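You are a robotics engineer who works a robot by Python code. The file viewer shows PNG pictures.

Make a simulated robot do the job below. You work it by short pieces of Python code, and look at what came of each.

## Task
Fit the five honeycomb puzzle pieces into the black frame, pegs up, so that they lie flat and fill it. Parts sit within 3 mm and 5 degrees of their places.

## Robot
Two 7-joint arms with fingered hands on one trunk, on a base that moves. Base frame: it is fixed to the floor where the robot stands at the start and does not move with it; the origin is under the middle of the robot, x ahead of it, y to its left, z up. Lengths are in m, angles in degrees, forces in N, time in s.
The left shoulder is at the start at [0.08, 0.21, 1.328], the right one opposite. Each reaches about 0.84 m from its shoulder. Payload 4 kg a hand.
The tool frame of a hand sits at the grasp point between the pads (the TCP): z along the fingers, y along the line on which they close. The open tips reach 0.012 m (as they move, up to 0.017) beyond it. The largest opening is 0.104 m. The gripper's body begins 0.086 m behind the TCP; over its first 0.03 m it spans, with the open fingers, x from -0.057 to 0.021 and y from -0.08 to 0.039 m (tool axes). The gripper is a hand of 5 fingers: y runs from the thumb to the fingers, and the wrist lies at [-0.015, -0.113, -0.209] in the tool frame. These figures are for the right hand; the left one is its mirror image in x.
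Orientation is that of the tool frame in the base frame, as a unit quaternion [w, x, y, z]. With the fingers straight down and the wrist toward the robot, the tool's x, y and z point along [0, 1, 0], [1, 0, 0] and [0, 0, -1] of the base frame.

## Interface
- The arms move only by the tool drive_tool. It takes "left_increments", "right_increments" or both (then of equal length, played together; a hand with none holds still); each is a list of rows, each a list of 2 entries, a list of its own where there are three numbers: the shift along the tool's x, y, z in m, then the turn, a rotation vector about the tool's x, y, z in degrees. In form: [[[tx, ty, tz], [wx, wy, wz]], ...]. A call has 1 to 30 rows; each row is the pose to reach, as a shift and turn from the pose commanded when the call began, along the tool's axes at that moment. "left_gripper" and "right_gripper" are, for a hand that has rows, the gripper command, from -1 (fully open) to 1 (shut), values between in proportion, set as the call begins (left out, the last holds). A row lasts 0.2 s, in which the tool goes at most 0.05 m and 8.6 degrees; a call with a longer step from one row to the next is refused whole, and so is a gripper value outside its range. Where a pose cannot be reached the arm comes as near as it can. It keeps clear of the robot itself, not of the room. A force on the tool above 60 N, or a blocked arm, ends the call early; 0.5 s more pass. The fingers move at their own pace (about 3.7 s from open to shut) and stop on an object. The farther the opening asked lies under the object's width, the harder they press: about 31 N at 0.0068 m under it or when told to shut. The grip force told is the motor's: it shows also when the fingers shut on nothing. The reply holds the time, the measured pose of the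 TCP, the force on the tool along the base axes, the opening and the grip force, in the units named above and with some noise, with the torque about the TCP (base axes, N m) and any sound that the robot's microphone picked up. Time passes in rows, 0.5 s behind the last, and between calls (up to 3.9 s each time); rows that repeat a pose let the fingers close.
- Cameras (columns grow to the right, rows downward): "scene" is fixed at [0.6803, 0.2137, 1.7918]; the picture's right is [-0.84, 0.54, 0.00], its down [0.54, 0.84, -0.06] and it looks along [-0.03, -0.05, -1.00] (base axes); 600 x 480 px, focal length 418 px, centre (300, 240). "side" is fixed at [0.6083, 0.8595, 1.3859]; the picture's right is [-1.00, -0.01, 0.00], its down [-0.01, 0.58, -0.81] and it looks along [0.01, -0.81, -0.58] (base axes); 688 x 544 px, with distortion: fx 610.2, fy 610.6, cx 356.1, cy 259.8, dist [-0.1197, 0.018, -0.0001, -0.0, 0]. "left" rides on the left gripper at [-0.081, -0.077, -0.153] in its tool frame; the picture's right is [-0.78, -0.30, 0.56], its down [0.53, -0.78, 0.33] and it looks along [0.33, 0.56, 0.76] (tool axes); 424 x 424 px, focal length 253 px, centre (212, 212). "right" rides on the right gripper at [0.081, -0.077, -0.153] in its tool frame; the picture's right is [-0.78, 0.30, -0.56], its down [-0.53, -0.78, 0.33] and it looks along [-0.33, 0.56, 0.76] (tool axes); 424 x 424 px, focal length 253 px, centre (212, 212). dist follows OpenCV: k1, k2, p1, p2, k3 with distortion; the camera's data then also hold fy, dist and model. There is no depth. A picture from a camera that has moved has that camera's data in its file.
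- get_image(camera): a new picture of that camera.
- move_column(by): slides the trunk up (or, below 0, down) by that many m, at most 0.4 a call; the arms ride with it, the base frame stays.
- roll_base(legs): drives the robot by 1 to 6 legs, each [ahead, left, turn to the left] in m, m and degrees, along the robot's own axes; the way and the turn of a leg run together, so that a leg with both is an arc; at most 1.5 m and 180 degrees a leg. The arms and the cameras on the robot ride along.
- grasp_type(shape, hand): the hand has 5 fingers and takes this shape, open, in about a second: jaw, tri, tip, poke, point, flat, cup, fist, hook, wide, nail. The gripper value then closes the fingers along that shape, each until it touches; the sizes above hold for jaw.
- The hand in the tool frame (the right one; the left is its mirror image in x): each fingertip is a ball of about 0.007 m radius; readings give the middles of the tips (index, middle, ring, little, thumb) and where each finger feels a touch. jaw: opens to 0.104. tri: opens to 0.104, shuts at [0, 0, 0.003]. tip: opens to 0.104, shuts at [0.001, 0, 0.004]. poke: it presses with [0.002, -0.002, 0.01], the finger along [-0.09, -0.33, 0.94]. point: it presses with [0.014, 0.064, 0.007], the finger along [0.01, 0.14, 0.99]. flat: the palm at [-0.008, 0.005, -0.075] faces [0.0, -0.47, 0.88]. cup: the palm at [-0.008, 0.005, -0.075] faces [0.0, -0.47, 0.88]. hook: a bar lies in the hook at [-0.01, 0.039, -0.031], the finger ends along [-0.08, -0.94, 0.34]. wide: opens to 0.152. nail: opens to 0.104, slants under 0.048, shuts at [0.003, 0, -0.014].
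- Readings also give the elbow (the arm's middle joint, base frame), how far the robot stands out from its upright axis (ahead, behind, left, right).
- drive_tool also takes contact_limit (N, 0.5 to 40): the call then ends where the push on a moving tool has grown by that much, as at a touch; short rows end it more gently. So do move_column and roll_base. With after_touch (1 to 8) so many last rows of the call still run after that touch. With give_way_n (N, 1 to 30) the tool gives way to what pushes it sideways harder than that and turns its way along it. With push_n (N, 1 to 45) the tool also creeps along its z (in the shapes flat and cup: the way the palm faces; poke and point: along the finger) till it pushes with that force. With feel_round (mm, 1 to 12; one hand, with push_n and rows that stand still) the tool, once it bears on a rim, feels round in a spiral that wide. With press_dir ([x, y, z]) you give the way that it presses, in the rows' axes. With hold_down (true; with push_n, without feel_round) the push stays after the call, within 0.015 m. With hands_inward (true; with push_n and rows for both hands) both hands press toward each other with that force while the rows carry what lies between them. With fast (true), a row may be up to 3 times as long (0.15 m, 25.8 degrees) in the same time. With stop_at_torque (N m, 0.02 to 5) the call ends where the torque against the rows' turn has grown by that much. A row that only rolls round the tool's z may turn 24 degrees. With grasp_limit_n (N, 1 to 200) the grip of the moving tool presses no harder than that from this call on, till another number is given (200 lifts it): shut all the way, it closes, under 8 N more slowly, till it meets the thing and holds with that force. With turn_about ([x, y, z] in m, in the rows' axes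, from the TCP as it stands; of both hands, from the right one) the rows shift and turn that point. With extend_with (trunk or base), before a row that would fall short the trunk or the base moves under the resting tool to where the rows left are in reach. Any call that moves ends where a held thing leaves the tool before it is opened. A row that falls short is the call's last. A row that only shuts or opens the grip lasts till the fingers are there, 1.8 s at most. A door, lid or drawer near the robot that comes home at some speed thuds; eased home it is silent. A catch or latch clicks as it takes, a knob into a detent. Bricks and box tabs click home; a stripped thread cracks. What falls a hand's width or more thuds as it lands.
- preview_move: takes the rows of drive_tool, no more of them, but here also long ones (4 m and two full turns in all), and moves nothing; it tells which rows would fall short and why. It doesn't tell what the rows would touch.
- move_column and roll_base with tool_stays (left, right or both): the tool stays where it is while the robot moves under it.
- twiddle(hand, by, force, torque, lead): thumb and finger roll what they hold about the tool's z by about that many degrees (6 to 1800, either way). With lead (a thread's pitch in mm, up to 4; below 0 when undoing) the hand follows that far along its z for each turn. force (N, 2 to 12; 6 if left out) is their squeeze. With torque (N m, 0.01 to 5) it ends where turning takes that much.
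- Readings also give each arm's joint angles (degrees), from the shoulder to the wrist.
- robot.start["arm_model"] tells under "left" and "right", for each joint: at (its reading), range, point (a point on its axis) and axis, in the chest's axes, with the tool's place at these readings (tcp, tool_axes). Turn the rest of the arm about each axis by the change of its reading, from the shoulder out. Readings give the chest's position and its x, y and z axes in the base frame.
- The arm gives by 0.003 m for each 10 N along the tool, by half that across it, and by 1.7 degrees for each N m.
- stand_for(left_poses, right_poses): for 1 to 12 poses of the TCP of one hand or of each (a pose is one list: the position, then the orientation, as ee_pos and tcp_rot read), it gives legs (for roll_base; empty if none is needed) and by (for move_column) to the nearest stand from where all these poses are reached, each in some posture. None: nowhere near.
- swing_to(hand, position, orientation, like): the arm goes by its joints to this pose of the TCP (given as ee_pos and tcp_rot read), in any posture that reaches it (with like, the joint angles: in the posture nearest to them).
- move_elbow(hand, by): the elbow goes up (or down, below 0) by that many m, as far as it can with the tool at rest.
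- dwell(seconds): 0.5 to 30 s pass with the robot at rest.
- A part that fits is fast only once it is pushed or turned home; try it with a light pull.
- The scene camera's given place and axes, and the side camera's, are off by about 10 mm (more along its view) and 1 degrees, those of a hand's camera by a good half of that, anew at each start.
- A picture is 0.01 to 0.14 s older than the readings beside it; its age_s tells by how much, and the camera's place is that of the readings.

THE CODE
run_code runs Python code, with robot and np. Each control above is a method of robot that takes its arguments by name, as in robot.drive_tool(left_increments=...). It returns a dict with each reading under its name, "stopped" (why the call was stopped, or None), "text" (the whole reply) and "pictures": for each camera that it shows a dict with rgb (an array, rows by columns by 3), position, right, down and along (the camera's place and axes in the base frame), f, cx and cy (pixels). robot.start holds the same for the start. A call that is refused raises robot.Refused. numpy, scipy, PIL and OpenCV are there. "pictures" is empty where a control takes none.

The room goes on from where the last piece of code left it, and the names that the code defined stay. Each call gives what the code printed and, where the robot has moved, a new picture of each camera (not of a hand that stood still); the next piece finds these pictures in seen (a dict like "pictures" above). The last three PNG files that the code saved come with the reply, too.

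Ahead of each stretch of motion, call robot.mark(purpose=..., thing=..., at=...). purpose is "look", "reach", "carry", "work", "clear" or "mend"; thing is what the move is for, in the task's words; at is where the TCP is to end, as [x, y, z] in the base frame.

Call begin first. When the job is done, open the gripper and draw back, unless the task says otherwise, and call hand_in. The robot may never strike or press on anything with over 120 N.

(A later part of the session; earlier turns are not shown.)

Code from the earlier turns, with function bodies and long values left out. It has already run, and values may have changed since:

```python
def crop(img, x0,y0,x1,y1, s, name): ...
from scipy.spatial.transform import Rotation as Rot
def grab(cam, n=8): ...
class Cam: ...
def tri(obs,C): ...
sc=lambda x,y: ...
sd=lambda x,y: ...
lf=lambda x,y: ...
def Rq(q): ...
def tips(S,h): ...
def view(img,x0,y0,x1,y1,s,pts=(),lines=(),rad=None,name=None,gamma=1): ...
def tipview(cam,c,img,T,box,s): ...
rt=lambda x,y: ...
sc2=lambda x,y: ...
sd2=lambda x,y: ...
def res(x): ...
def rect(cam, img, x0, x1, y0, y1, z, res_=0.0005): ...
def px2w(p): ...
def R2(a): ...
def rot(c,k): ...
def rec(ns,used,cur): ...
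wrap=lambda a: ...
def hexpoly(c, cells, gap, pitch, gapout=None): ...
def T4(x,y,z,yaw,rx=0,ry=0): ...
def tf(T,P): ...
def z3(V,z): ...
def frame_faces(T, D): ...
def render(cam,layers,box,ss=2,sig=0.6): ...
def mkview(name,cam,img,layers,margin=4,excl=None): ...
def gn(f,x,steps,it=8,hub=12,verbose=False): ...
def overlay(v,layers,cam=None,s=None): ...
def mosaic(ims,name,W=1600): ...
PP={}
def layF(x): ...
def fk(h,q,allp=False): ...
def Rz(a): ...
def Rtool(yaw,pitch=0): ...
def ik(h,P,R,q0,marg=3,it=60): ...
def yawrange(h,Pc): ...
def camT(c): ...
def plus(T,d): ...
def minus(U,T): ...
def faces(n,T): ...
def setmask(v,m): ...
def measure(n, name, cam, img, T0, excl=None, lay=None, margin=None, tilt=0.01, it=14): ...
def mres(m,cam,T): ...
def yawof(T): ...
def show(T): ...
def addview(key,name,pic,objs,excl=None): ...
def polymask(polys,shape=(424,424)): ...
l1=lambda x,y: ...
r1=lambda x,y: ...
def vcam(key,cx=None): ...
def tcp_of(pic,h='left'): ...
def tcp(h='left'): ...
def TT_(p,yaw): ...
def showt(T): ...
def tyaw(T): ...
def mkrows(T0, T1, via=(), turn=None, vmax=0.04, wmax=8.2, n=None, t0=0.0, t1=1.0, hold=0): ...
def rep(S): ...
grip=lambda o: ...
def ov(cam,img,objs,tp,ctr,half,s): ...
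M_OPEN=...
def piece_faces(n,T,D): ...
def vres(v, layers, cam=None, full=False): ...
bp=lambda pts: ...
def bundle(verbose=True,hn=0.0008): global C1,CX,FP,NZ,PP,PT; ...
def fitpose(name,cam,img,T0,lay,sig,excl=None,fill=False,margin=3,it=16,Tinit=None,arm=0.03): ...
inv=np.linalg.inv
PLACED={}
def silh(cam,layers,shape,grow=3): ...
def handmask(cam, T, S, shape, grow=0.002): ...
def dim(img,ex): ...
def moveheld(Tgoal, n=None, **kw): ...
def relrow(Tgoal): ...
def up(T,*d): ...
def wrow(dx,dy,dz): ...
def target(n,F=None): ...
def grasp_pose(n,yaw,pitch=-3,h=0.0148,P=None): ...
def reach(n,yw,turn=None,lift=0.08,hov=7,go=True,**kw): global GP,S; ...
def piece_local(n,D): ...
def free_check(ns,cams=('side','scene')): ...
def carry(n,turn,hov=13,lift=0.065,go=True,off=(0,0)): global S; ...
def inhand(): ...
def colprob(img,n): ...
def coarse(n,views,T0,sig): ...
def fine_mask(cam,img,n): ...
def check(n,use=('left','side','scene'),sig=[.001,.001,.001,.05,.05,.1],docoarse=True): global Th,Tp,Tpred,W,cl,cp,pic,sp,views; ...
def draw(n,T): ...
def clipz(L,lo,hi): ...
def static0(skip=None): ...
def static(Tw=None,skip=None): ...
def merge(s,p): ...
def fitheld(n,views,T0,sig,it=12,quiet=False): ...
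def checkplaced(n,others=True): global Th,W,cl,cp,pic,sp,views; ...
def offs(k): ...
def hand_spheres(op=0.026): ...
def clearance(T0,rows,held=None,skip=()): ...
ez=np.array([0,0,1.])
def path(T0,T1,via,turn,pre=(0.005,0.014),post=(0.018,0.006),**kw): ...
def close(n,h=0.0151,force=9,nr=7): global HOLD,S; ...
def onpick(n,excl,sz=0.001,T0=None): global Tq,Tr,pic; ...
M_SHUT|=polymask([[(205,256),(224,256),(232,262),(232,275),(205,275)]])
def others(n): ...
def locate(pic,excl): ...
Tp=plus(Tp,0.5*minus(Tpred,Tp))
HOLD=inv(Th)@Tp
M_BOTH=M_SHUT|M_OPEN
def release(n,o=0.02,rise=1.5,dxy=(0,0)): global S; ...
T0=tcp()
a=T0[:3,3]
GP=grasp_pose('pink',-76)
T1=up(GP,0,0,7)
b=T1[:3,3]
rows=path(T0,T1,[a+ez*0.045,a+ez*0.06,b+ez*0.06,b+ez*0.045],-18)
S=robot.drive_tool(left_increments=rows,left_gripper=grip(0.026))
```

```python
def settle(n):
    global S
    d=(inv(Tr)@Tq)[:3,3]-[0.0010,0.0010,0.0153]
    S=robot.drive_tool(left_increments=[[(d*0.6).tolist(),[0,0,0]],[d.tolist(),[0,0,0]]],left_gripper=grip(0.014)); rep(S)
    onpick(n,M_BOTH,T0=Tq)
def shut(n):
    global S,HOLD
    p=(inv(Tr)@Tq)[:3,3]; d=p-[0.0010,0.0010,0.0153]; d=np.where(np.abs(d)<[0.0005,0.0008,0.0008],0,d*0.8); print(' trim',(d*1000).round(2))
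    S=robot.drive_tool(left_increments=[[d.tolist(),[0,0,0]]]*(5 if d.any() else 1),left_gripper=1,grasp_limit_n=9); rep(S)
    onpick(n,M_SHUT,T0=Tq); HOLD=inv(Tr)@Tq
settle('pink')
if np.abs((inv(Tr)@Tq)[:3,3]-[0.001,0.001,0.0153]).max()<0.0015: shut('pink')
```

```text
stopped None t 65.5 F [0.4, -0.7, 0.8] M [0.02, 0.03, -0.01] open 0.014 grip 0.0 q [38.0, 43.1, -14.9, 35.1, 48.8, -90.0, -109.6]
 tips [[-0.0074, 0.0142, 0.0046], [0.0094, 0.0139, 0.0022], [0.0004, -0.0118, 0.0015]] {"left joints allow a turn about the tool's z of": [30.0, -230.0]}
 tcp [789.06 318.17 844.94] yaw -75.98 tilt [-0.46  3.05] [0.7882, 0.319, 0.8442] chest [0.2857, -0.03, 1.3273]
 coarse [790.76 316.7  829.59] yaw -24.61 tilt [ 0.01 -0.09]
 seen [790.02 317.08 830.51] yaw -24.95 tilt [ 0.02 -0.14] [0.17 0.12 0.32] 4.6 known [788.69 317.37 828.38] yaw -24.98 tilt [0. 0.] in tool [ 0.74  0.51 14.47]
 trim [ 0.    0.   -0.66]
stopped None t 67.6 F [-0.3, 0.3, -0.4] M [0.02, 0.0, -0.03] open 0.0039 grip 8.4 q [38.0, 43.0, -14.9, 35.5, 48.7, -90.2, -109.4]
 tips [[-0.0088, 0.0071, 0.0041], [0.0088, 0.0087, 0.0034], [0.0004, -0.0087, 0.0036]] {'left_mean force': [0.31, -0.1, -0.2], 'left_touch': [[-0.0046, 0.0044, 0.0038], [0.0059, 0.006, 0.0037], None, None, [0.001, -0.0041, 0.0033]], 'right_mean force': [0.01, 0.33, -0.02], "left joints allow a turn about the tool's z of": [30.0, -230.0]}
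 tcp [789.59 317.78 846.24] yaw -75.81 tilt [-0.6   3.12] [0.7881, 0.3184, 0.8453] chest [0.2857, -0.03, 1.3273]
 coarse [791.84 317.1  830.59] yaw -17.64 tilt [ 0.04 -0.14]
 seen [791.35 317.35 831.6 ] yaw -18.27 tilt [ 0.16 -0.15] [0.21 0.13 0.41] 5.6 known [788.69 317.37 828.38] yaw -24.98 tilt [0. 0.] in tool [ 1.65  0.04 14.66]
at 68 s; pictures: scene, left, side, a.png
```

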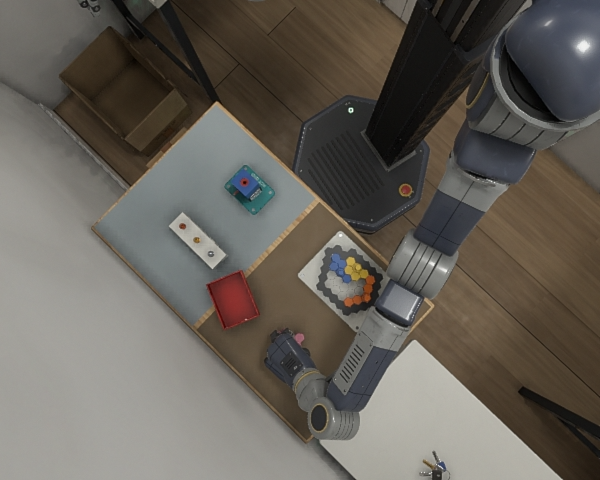

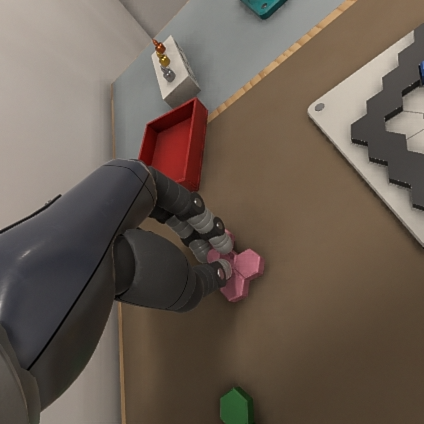

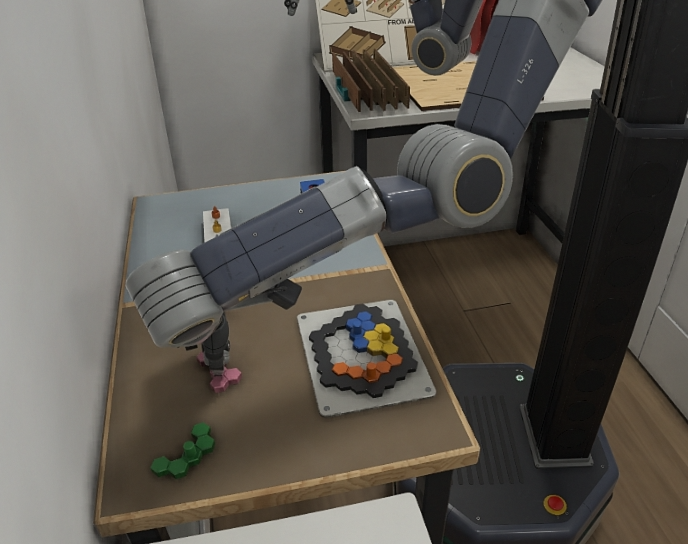

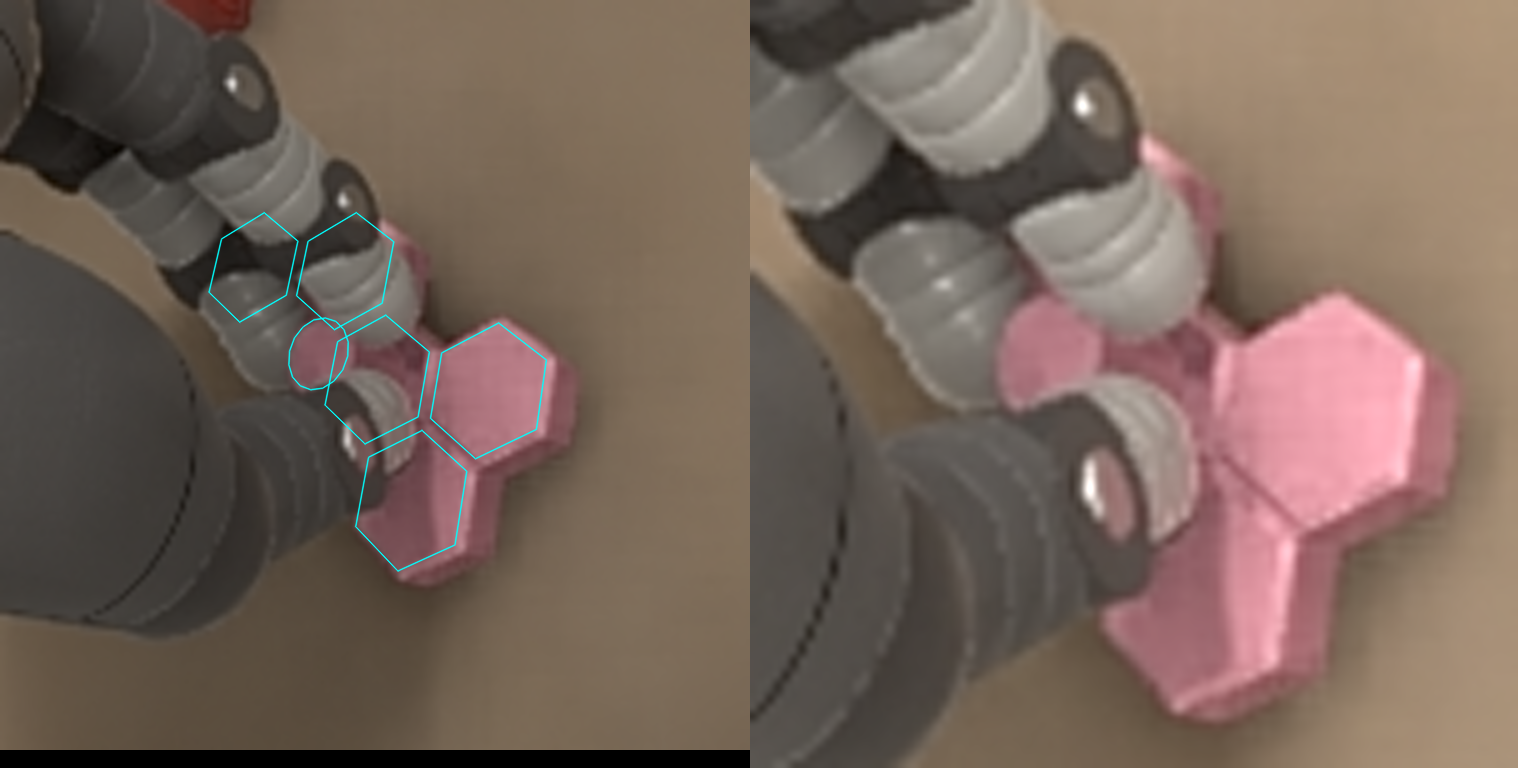

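```python
ZTOP=0.8335
T0=tcp(); Tg=T4(*target('pink'))@inv(HOLD); T1=up(Tg,0.5,0.5,28); a=T0[:3,3]; b=T1[:3,3]
rows=path(T0,T1,[a+ez*0.045,a+ez*0.06,b+ez*0.03,b+ez*0.02],181.6,t0=0.0,t1=1.0,post=(0.006,),wmax=8.4)
pv=robot.preview_move(left_increments=rows)['text']; cl_=clearance(T0,rows,'pink'); print(len(rows),cl_,pv.split('\n')[0],showt(T1))
if pv.startswith('every row') and min(cl_.values())>=3 and len(rows)<=30:
    robot.mark(purpose='carry',thing='pink puzzle piece',at=Tg[:3,3].tolist())
    S=robot.drive_tool(left_increments=rows); rep(S)
    check('pink')
```

```text
26 {'tray': 45, 'yellow': 24, 'orange': 23, 'blue': 6} every row is in reach [631.11 266.18 876.14] yaw 105.81 tilt [ 0.86 -3.24]
stopped None t 73.2 F [-0.4, 0.9, 0.6] M [0.02, -0.01, 0.01] open 0.0037 grip 8.8 q [32.2, 2.8, -41.5, 93.9, -37.3, -110.5, 105.8]
 tips [[-0.0083, 0.0074, 0.0043], [0.0096, 0.0088, 0.004], [0.0004, -0.0087, 0.0036]] {'left_touch': [[-0.0045, 0.0048, 0.0044], [0.006, 0.0057, 0.0024], None, None, [0.0028, -0.0044, 0.0027]], "left joints allow a turn about the tool's z of": [190.0, 0.0]}
 tcp [631.68 266.82 877.57] yaw 105.54 tilt [ 0.82 -3.55] [0.6311, 0.2669, 0.876] chest [0.2853, -0.0319, 1.3273]
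 hand corr [-0.47  2.22 -1.4 ] [ 0.22 -0.07 -0.03] sd [0.04 0.03 0.07] 6.7
 pred [629.34 269.39 861.53] yaw 163.05 tilt [-0.1  -0.53]
 coarse [627.98 269.17 859.22] yaw 162.68 tilt [-0.35  0.64]
 fit pink ['left', 'side'] [627.99 269.09 859.52] yaw 163.49 tilt [-1.01  2.83] sd [0.08 0.07 0.1 ] [0.35 0.31 0.19] 5.0 it 6
 goal [628.79 266.1  833.5 ] yaw 163.36 tilt [0. 0.]
 in hand [ 3.04 -0.02 16.66] axis [-0.08  6.82] yaw 57.98
at 73 s; pictures: scene, left, side, a.png
```

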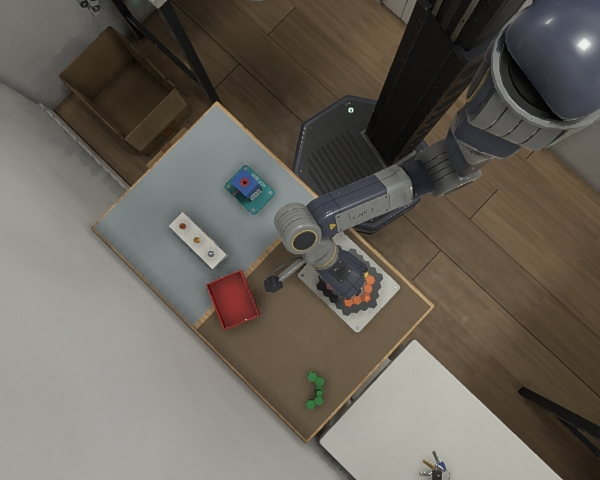

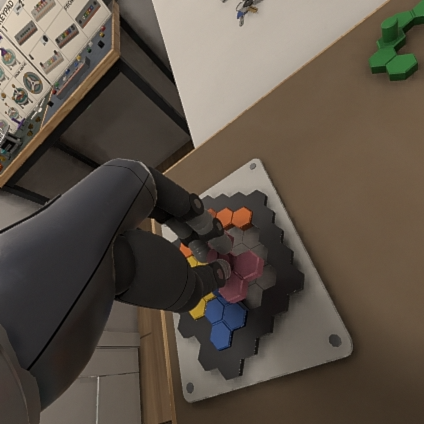

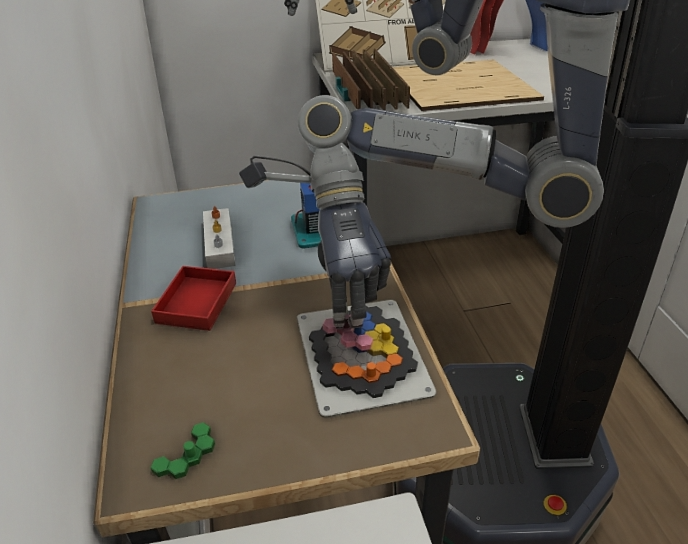

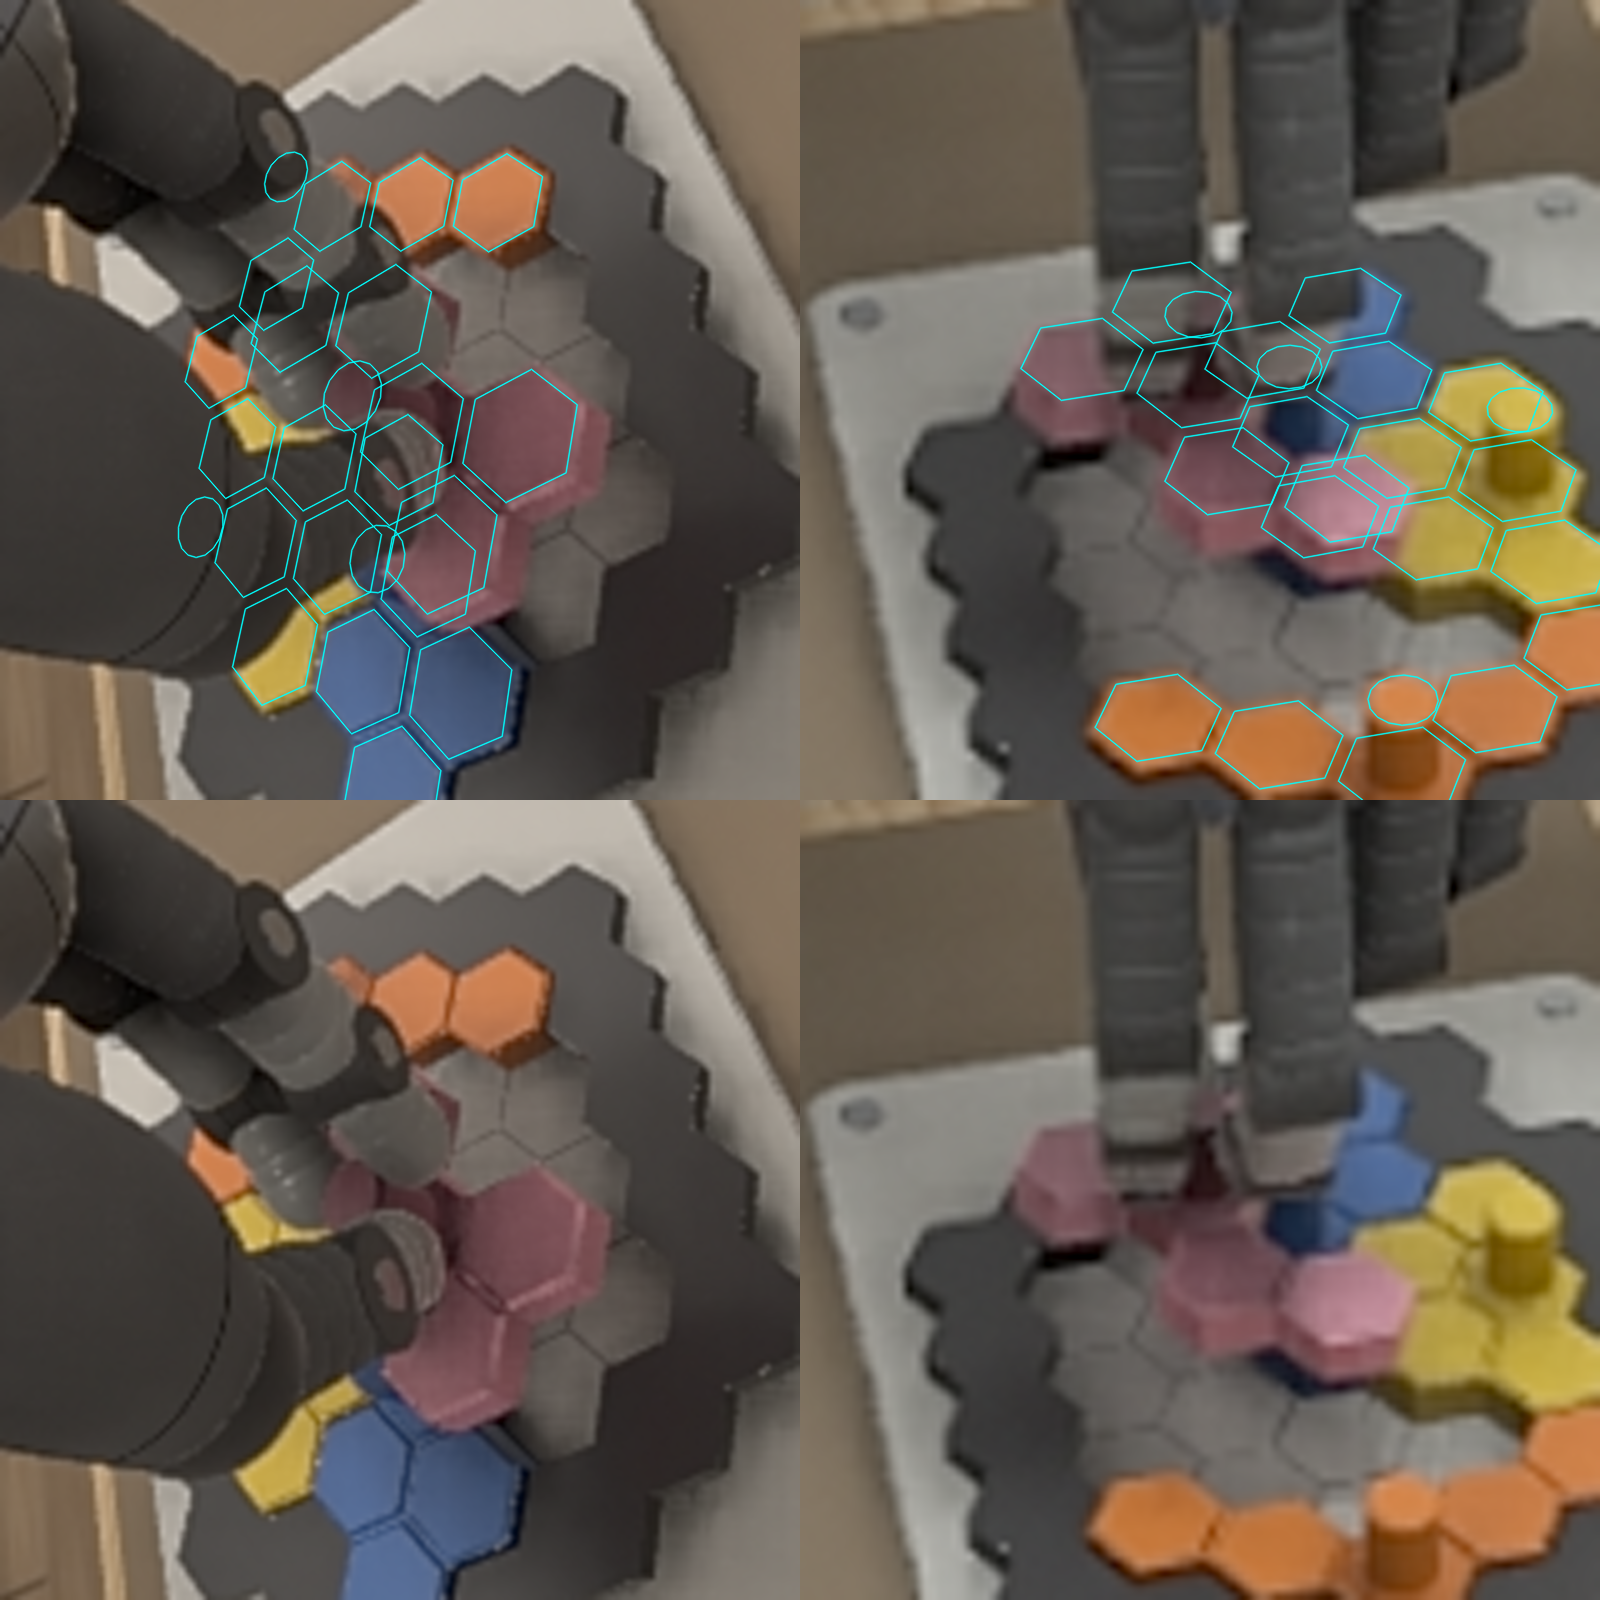

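```python
fitheld('pink',views[:1],Tp,[.002,.002,.002,.05,.05,.1]); fitheld('pink',views[1:2],Tp,[.002,.002,.0003,.05,.05,.1])
Tp=plus(Tp,0.2*minus(Tpred,Tp)); HOLD=inv(Th)@Tp; G=T4(*target('pink'))
G0=up(G,0,0.2,24); rows=[relrow(plus(Tp,0.5*minus(G0,Tp))),relrow(G0),relrow(up(G,0,0.2,19)),relrow(up(G,0,0.2,14)),relrow(up(G,0,0.2,11.5))]
pv=robot.preview_move(left_increments=rows)['text']; print(pv.split('\n')[0],clearance(Th,rows,'pink'))
if pv.startswith('every row'):
    S=robot.drive_tool(left_increments=rows,contact_limit=3); rep(S)
    check('pink',sig=[.001,.001,.001,.03,.03,.05],docoarse=False); others('pink')
```

```text
fit pink ['left'] [628.52 268.79 860.82] yaw 163.46 tilt [-1.17  2.  ] sd [0.27 0.16 0.56] [0.5  0.55 0.26] 4.8 it 11
 fit pink ['side'] [628.18 268.76 859.51] yaw 163.01 tilt [1.94 5.82] sd [0.23 0.38 0.29] [0.93 0.81 0.54] 4.9 it 11
every row is in reach {'yellow': 22, 'orange': 19, 'blue': 3}
stopped None t 74.7 F [-0.3, 0.0, -1.1] M [0.0, 0.01, -0.02] open 0.0037 grip 8.7 q [30.6, 3.7, -42.4, 89.5, -37.4, -110.1, 109.1]
 tips [[-0.0083, 0.0074, 0.0043], [0.0096, 0.0088, 0.004], [0.0004, -0.0087, 0.0036]] {'left_touch': [[-0.0048, 0.0048, 0.004], [0.0062, 0.006, 0.0032], None, None, [0.0018, -0.0038, 0.0029]], "left joints allow a turn about the tool's z of": [200.0, -10.0]}
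 tcp [631.79 263.53 861.88] yaw 105.49 tilt [ 1.92 -5.53] [0.631, 0.2637, 0.8609] chest [0.2855, -0.0318, 1.3273]
 hand corr [ 0.31  2.17 -0.77] [ 0.15 -0.03 -0.03] sd [0.04 0.03 0.06] 6.8
 pred [628.88 266.45 844.93] yaw 163.38 tilt [0.32 0.25]
 fit pink ['left', 'side'] [628.75 266.21 844.95] yaw 163.62 tilt [0.21 0.81] sd [0.08 0.07 0.1 ] [0.36 0.27 0.18] 5.1 it 5
 goal [628.79 266.1  833.5 ] yaw 163.36 tilt [0. 0.]
 in hand [ 2.95 -0.21 16.23] axis [-0.11  6.69] yaw 58.13
   yellow off mm [-0.23  0.26  0.05] yaw 0.9 tilt [-0.4   0.93]
   orange off mm [ 0.15 -0.49 -0.03] yaw -0.79 tilt [-0.09 -0.32]
   blue off mm [-1.18  0.1  -0.17] yaw 1.08 tilt [0.37 0.03]
at 75 s; pictures: scene, left, side, a.png
```

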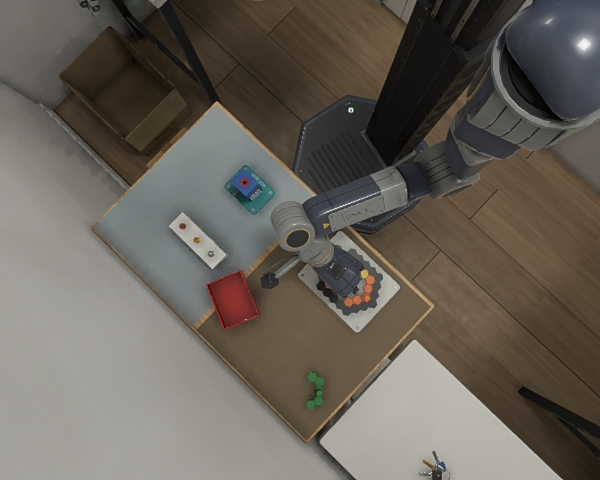

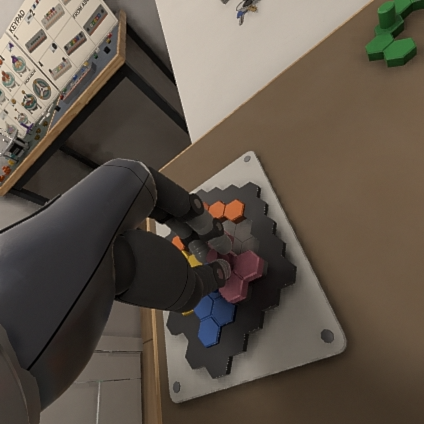

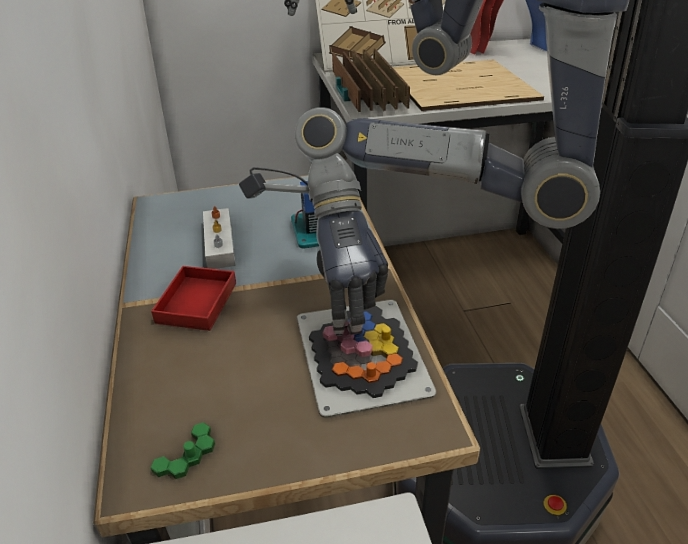

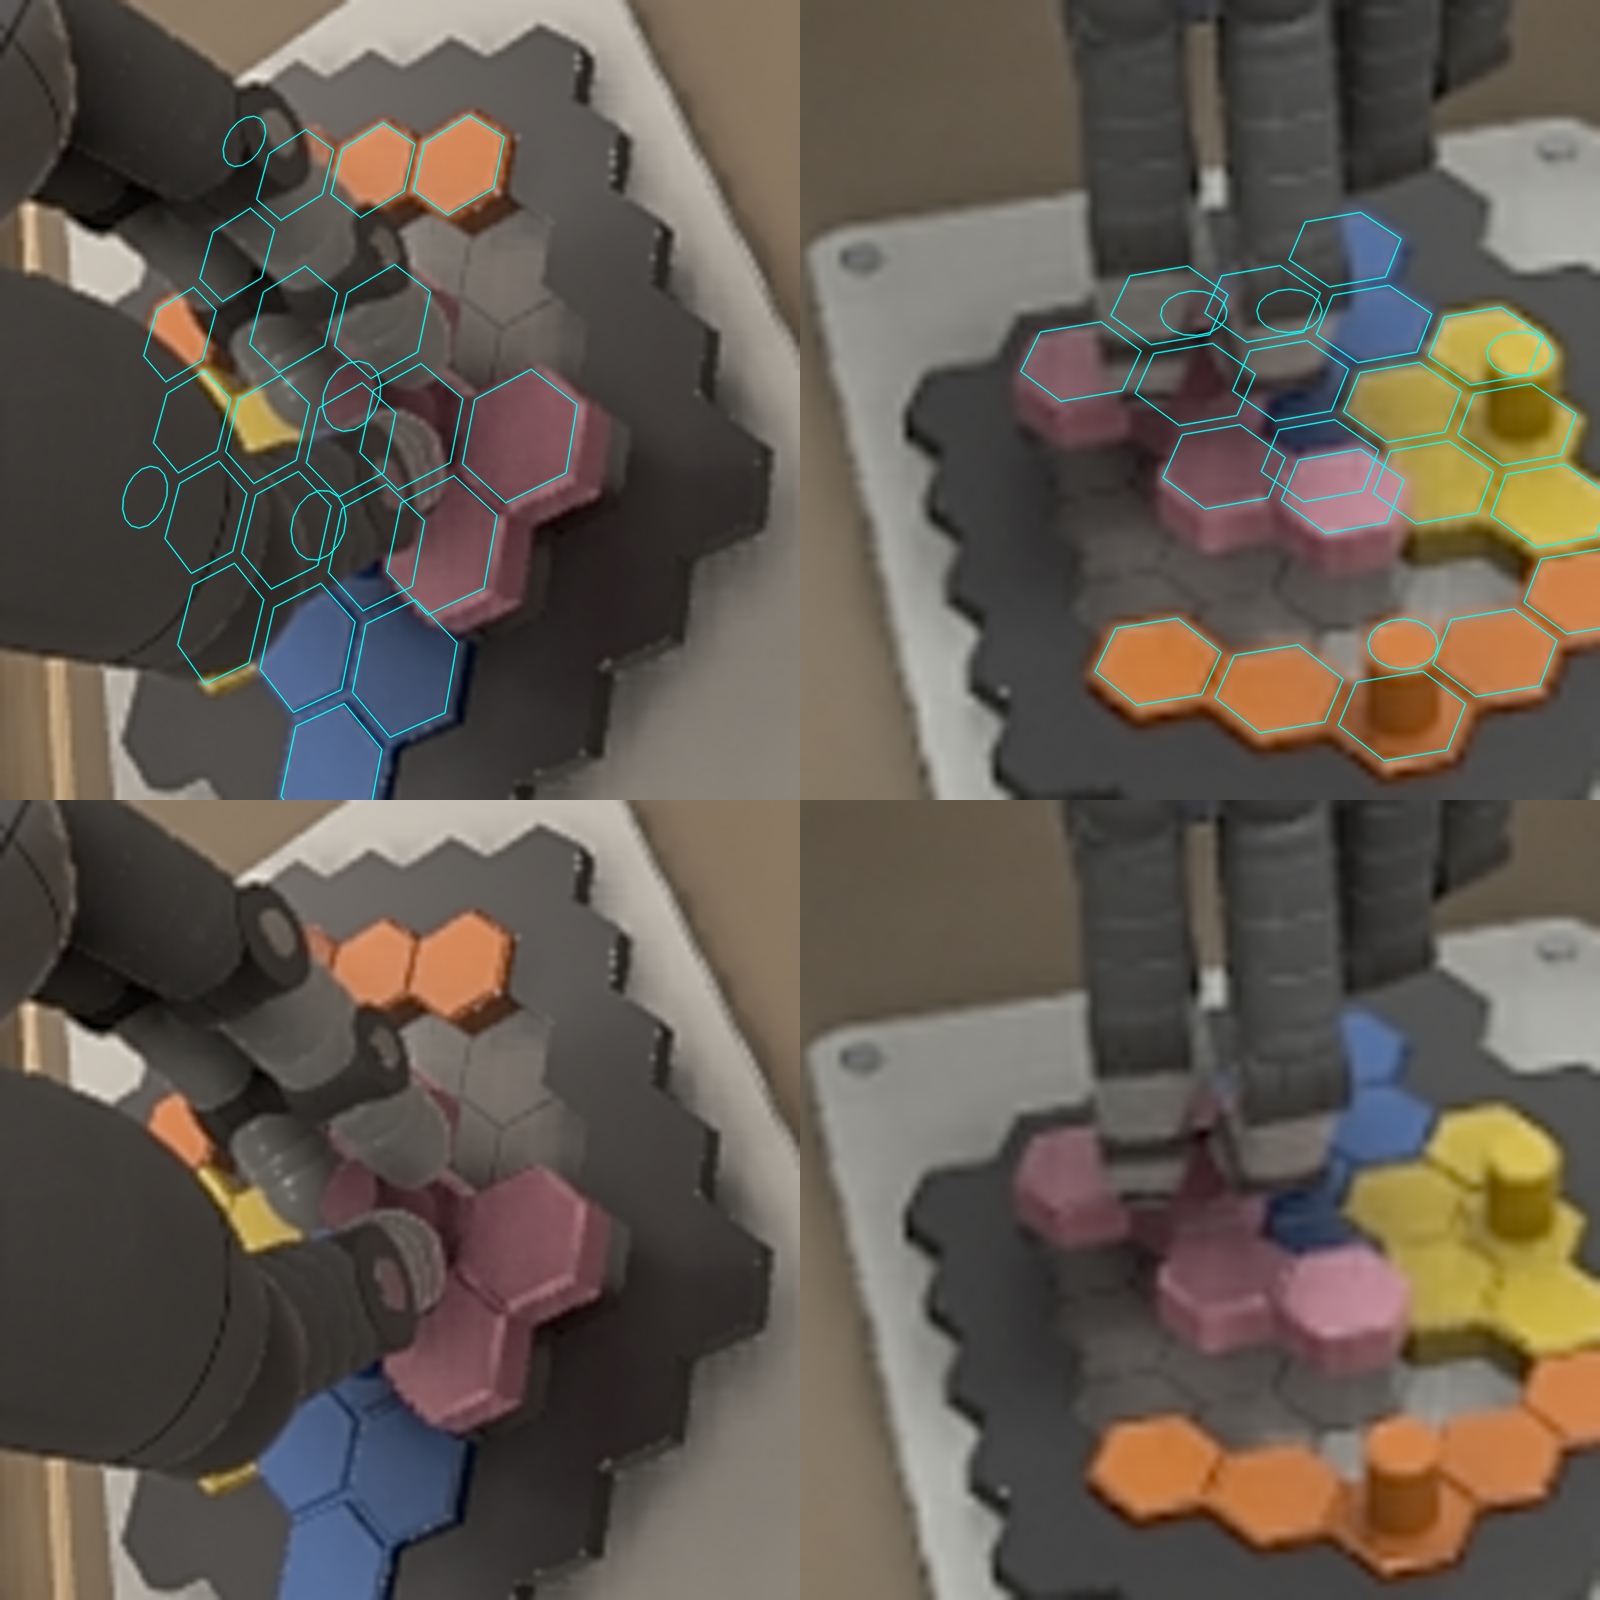

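```python
Tp=plus(Tp,0.4*minus(Tpred,Tp)); HOLD=inv(Th)@Tp
d=(G[:3,3]-Tp[:3,3])*1000+[-0.2,0,0]; print(d)
rows=[wrow(d[0],d[1],d[2]+z) for z in (10,8,6,4,2,0.6,-0.5)]
S=robot.drive_tool(left_increments=rows,contact_limit=2.5); rep(S)
check('pink',sig=[.0005,.0005,.001,.03,.03,.05],docoarse=False); others('pink'); draw('pink',Tp)
```

```text
[ -0.21595935  -0.20828353 -11.44020031]
stopped None t 76.6 F [-0.5, 0.1, 1.6] M [-0.02, 0.02, 0.04] open 0.0039 grip 8.8 q [30.4, 3.3, -42.2, 87.5, -37.1, -108.3, 110.6]
 tips [[-0.0083, 0.0074, 0.0043], [0.0096, 0.0088, 0.004], [0.0004, -0.0087, 0.0036]] {'left_touch': [[-0.0042, 0.0048, 0.0035], [0.0063, 0.0063, 0.0035], None, None, [0.0016, -0.0038, 0.003]], "left joints allow a turn about the tool's z of": [200.0, -10.0]}
 tcp [630.3  263.2  850.07] yaw 105.52 tilt [ 1.95 -5.57] [0.6307, 0.2636, 0.85] chest [0.2853, -0.032, 1.3273]
 hand corr [ 1.46  1.85 -0.74] [ 0.07 -0.12 -0.04] sd [0.04 0.03 0.05] 6.0
 pred [628.45 265.71 833.22] yaw 163.54 tilt [0.19 0.62]
 fit pink ['left', 'side'] [628.54 265.49 833.54] yaw 163.33 tilt [-0.64  0.72] sd [0.07 0.07 0.07] [0.29 0.19 0.14] 4.5 it 3
 goal [628.79 266.1  833.5 ] yaw 163.36 tilt [0. 0.]
 in hand [ 2.86 -0.33 15.9 ] axis [0.68 6.78] yaw 57.86
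   yellow off mm [-0.25  0.5   0.17] yaw 0.79 tilt [-0.94  1.04]
   orange off mm [ 0.16 -0.33  0.09] yaw -0.98 tilt [ 0.1  -0.31]
   blue off mm [-1.28  0.1  -0.23] yaw 0.86 tilt [ 0.47 -0.33]
at 77 s; pictures: scene, left, side, a.png
```

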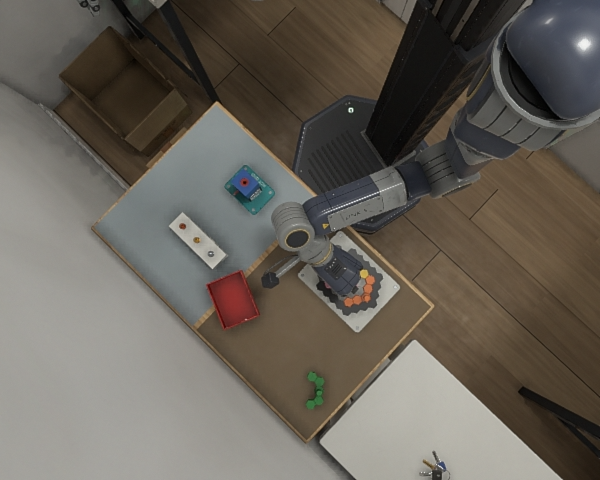

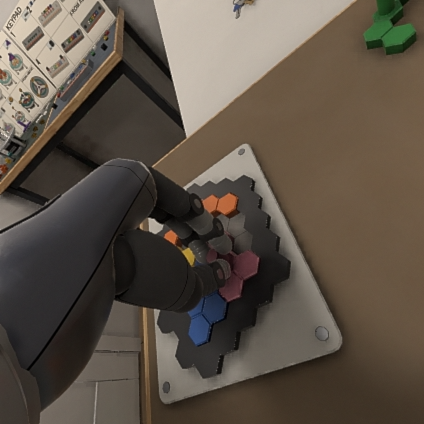

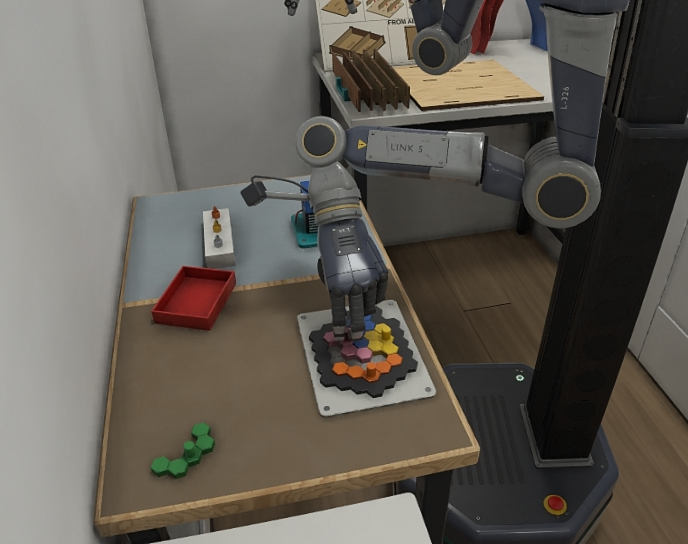

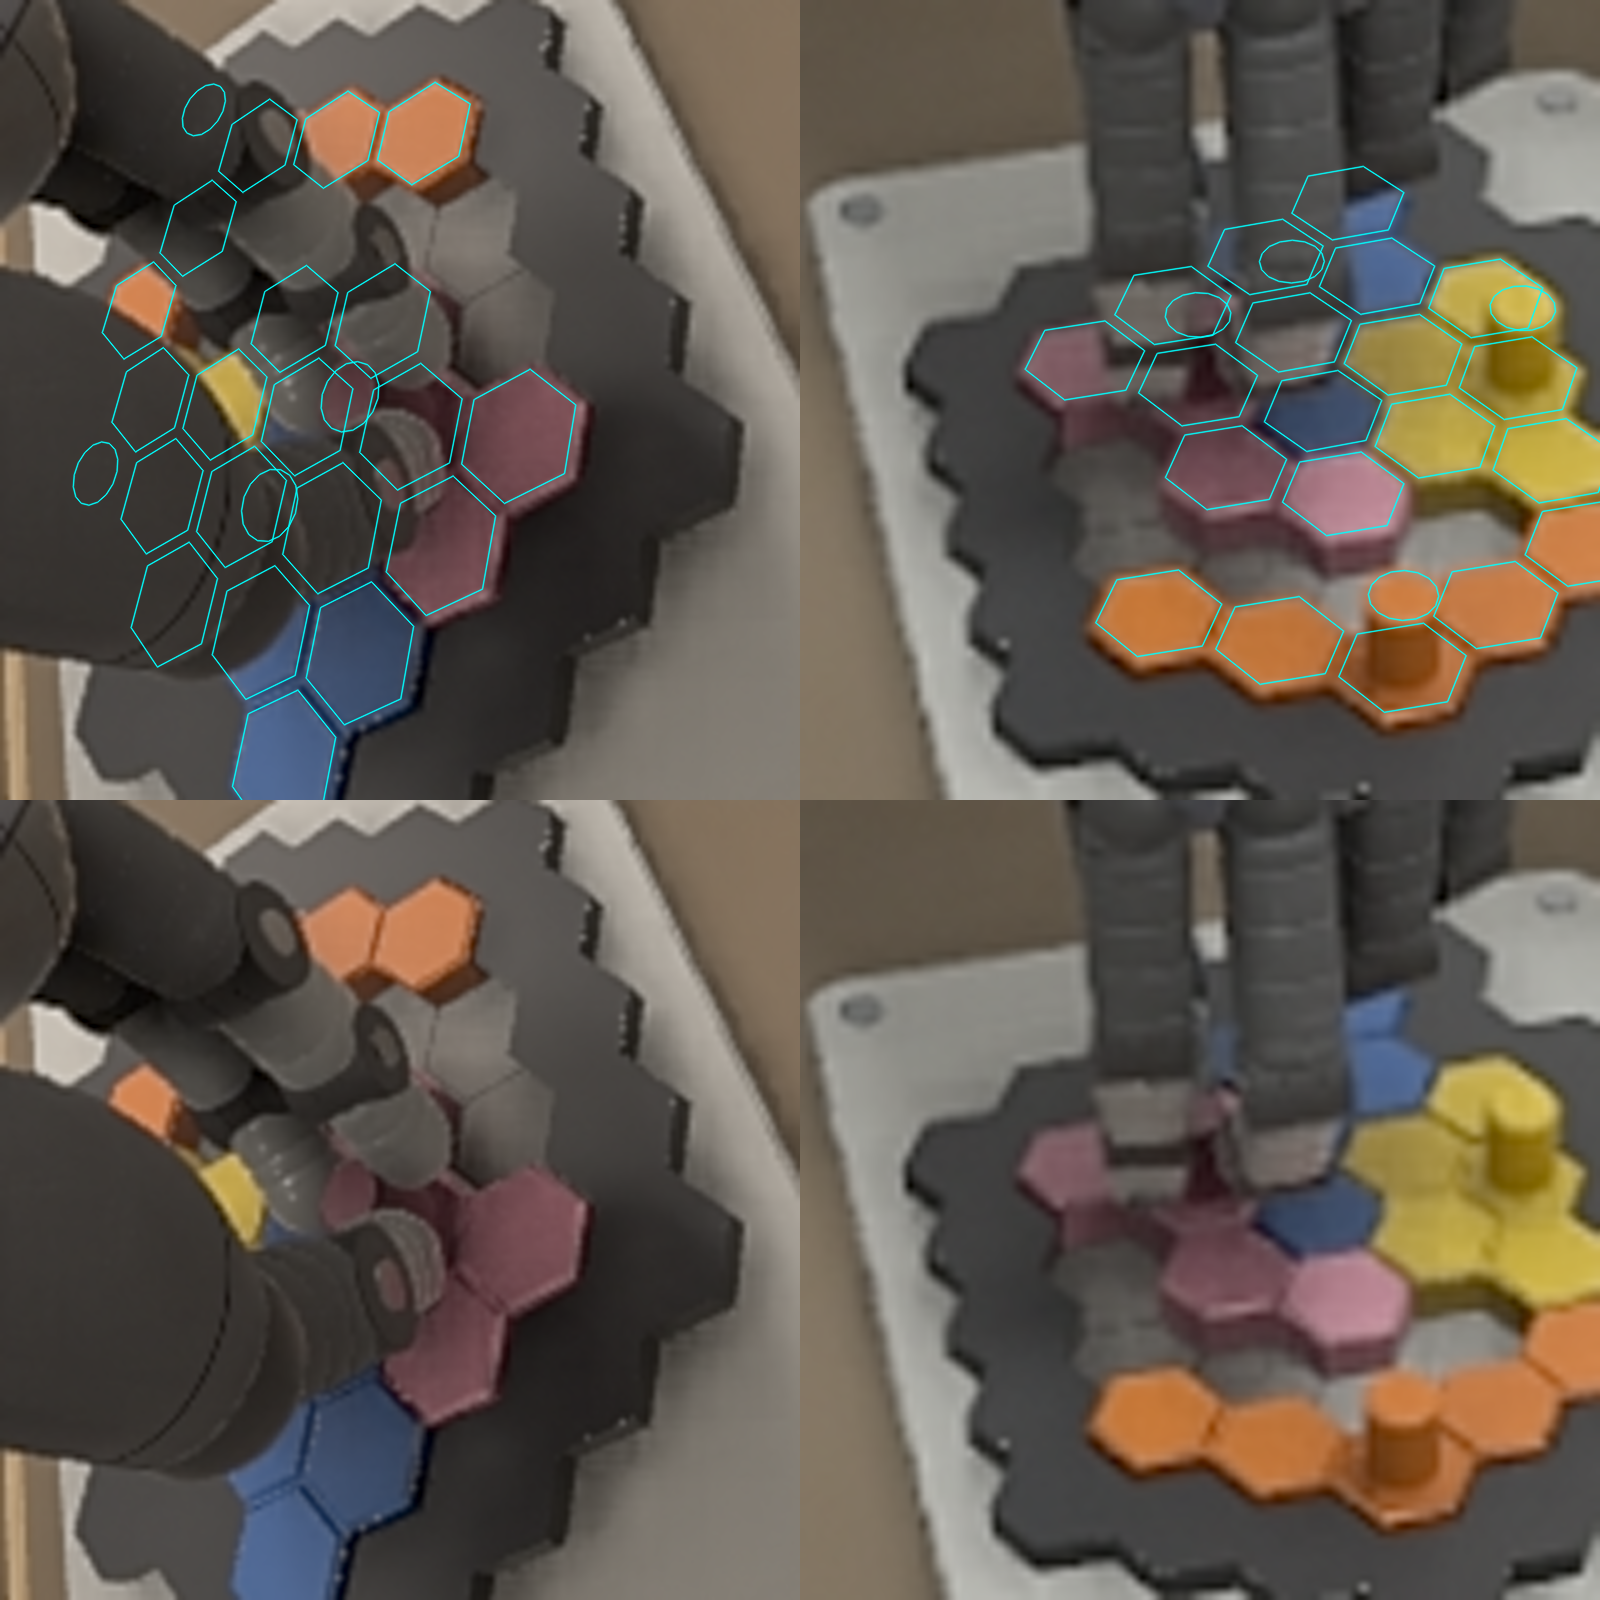

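```python
release('pink',o=0.018,rise=2.0); checkplaced('pink',others=False)
T0=tcp(); a=T0[:3,3]; GP=grasp_pose('green',64); T1=up(GP,0,0,7); b=T1[:3,3]
rows=path(T0,T1,[a+ez*0.045,a+ez*0.06,b+ez*0.06,b+ez*0.045],-42,pre=(0.005,0.015))
pv=robot.preview_move(left_increments=rows)['text']; cl_=clearance(T0,rows); print(len(rows),cl_,pv.split('\n')[0])
if pv.startswith('every row') and min(cl_.values())>=3 and abs(PLACED['pink'][2,3]-ZTOP)<0.001:
    robot.mark(purpose='reach',thing='green puzzle piece',at=GP[:3,3].tolist())
    S=robot.drive_tool(left_increments=rows,left_gripper=grip(0.026)); rep(S); print(' want',showt(T1))
    onpick('green',M_BOTH); free_check(['yellow','orange','blue','pink'])
```

```text
stopped None t 78.5 F [-0.1, -0.3, -0.8] M [0.01, 0.03, 0.01] open 0.0185 grip 0.1 q [30.4, 3.4, -42.2, 87.7, -37.2, -108.5, 110.4]
 tips [[-0.0084, 0.0159, 0.0043], [0.0093, 0.0166, 0.0043], [0.0008, -0.0152, 0.0031]] {"left joints allow a turn about the tool's z of": [200.0, -10.0]}
 tcp [631.97 263.31 850.46] yaw 105.42 tilt [ 1.84 -5.54] [0.6309, 0.2621, 0.8505] chest [0.2854, -0.0319, 1.3273]
 hand corr [-0.03  2.    0.26] [ 0.11 -0.08  0.05] sd [0.04 0.03 0.05] 5.8
   pink off mm [-0.02 -0.52 -0.  ] yaw -0.54 tilt [-0.46  0.76]
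15 {'wall': 58, 'green': 5, 'pink': 4, 'yellow': 31, 'orange': 25, 'blue': 10} every row is in reach
stopped None t 82.0 F [0.2, -0.1, 0.1] M [0.03, 0.0, 0.0] open 0.0268 grip 0.1 q [46.0, 25.2, -34.6, 66.0, -19.5, -62.9, 58.8]
 tips [[-0.009, 0.0196, 0.0043], [0.0089, 0.0198, 0.0043], [0.0005, -0.021, 0.0037]] {"left joints allow a turn about the tool's z of": [130.0, -70.0]}
 tcp [795.36 447.2  849.67] yaw 64.26 tilt [-1.32 -3.03] [0.7946, 0.4459, 0.85] chest [0.2848, -0.0309, 1.3272]
 want [797.   445.3  850.15] yaw 64.00 tilt [-1.31 -2.7 ]
 coarse [794.65 447.26 828.59] yaw -5.36 tilt [ 0.09 -0.05]
 seen [795.77 445.34 828.67] yaw -6.21 tilt [-0.02 -0.  ] [0.08 0.19 0.32] 3.9 known [796.8  446.48 828.38] yaw -5.66 tilt [0. 0.] in tool [-1.22 -2.72 20.87]
 fit yellow ['side', 'scene'] [575.73 263.97 833.67] yaw 104.13 tilt [-0.51  0.49] sd [0.07 0.09 0.12] [0.22 0.29 0.14] 5.9 it 8
   yellow off [-0.19  0.15  0.17] [-0.5  -0.51  0.77]
 fit orange ['side', 'scene'] [596.06 330.33 834.08] yaw -137.67 tilt [-0.06  0.17] sd [0.08 0.18 0.2 ] [0.25 0.22 0.19] 4.5 it 4
   orange off [0.3  0.13 0.58] [-0.17 -0.06 -1.03]
 fit blue ['side', 'scene'] [613.97 252.52 833.74] yaw -136.64 tilt [-0.36 -0.01] sd [0.07 0.1  0.14] [0.2  0.33 0.12] 5.0 it 4
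   blue off [-0.27  0.15  0.24] [ 0.01 -0.36  0.  ]
 fit pink ['side', 'scene'] [628.62 266.55 834.39] yaw 162.94 tilt [0.33 0.51] sd [0.07 0.11 0.13] [0.2  0.24 0.15] 5.6 it 11
   pink off [-0.17  0.45  0.89] [-0.51  0.32 -0.41]
at 82 s; pictures: scene, left, side, a.png
```

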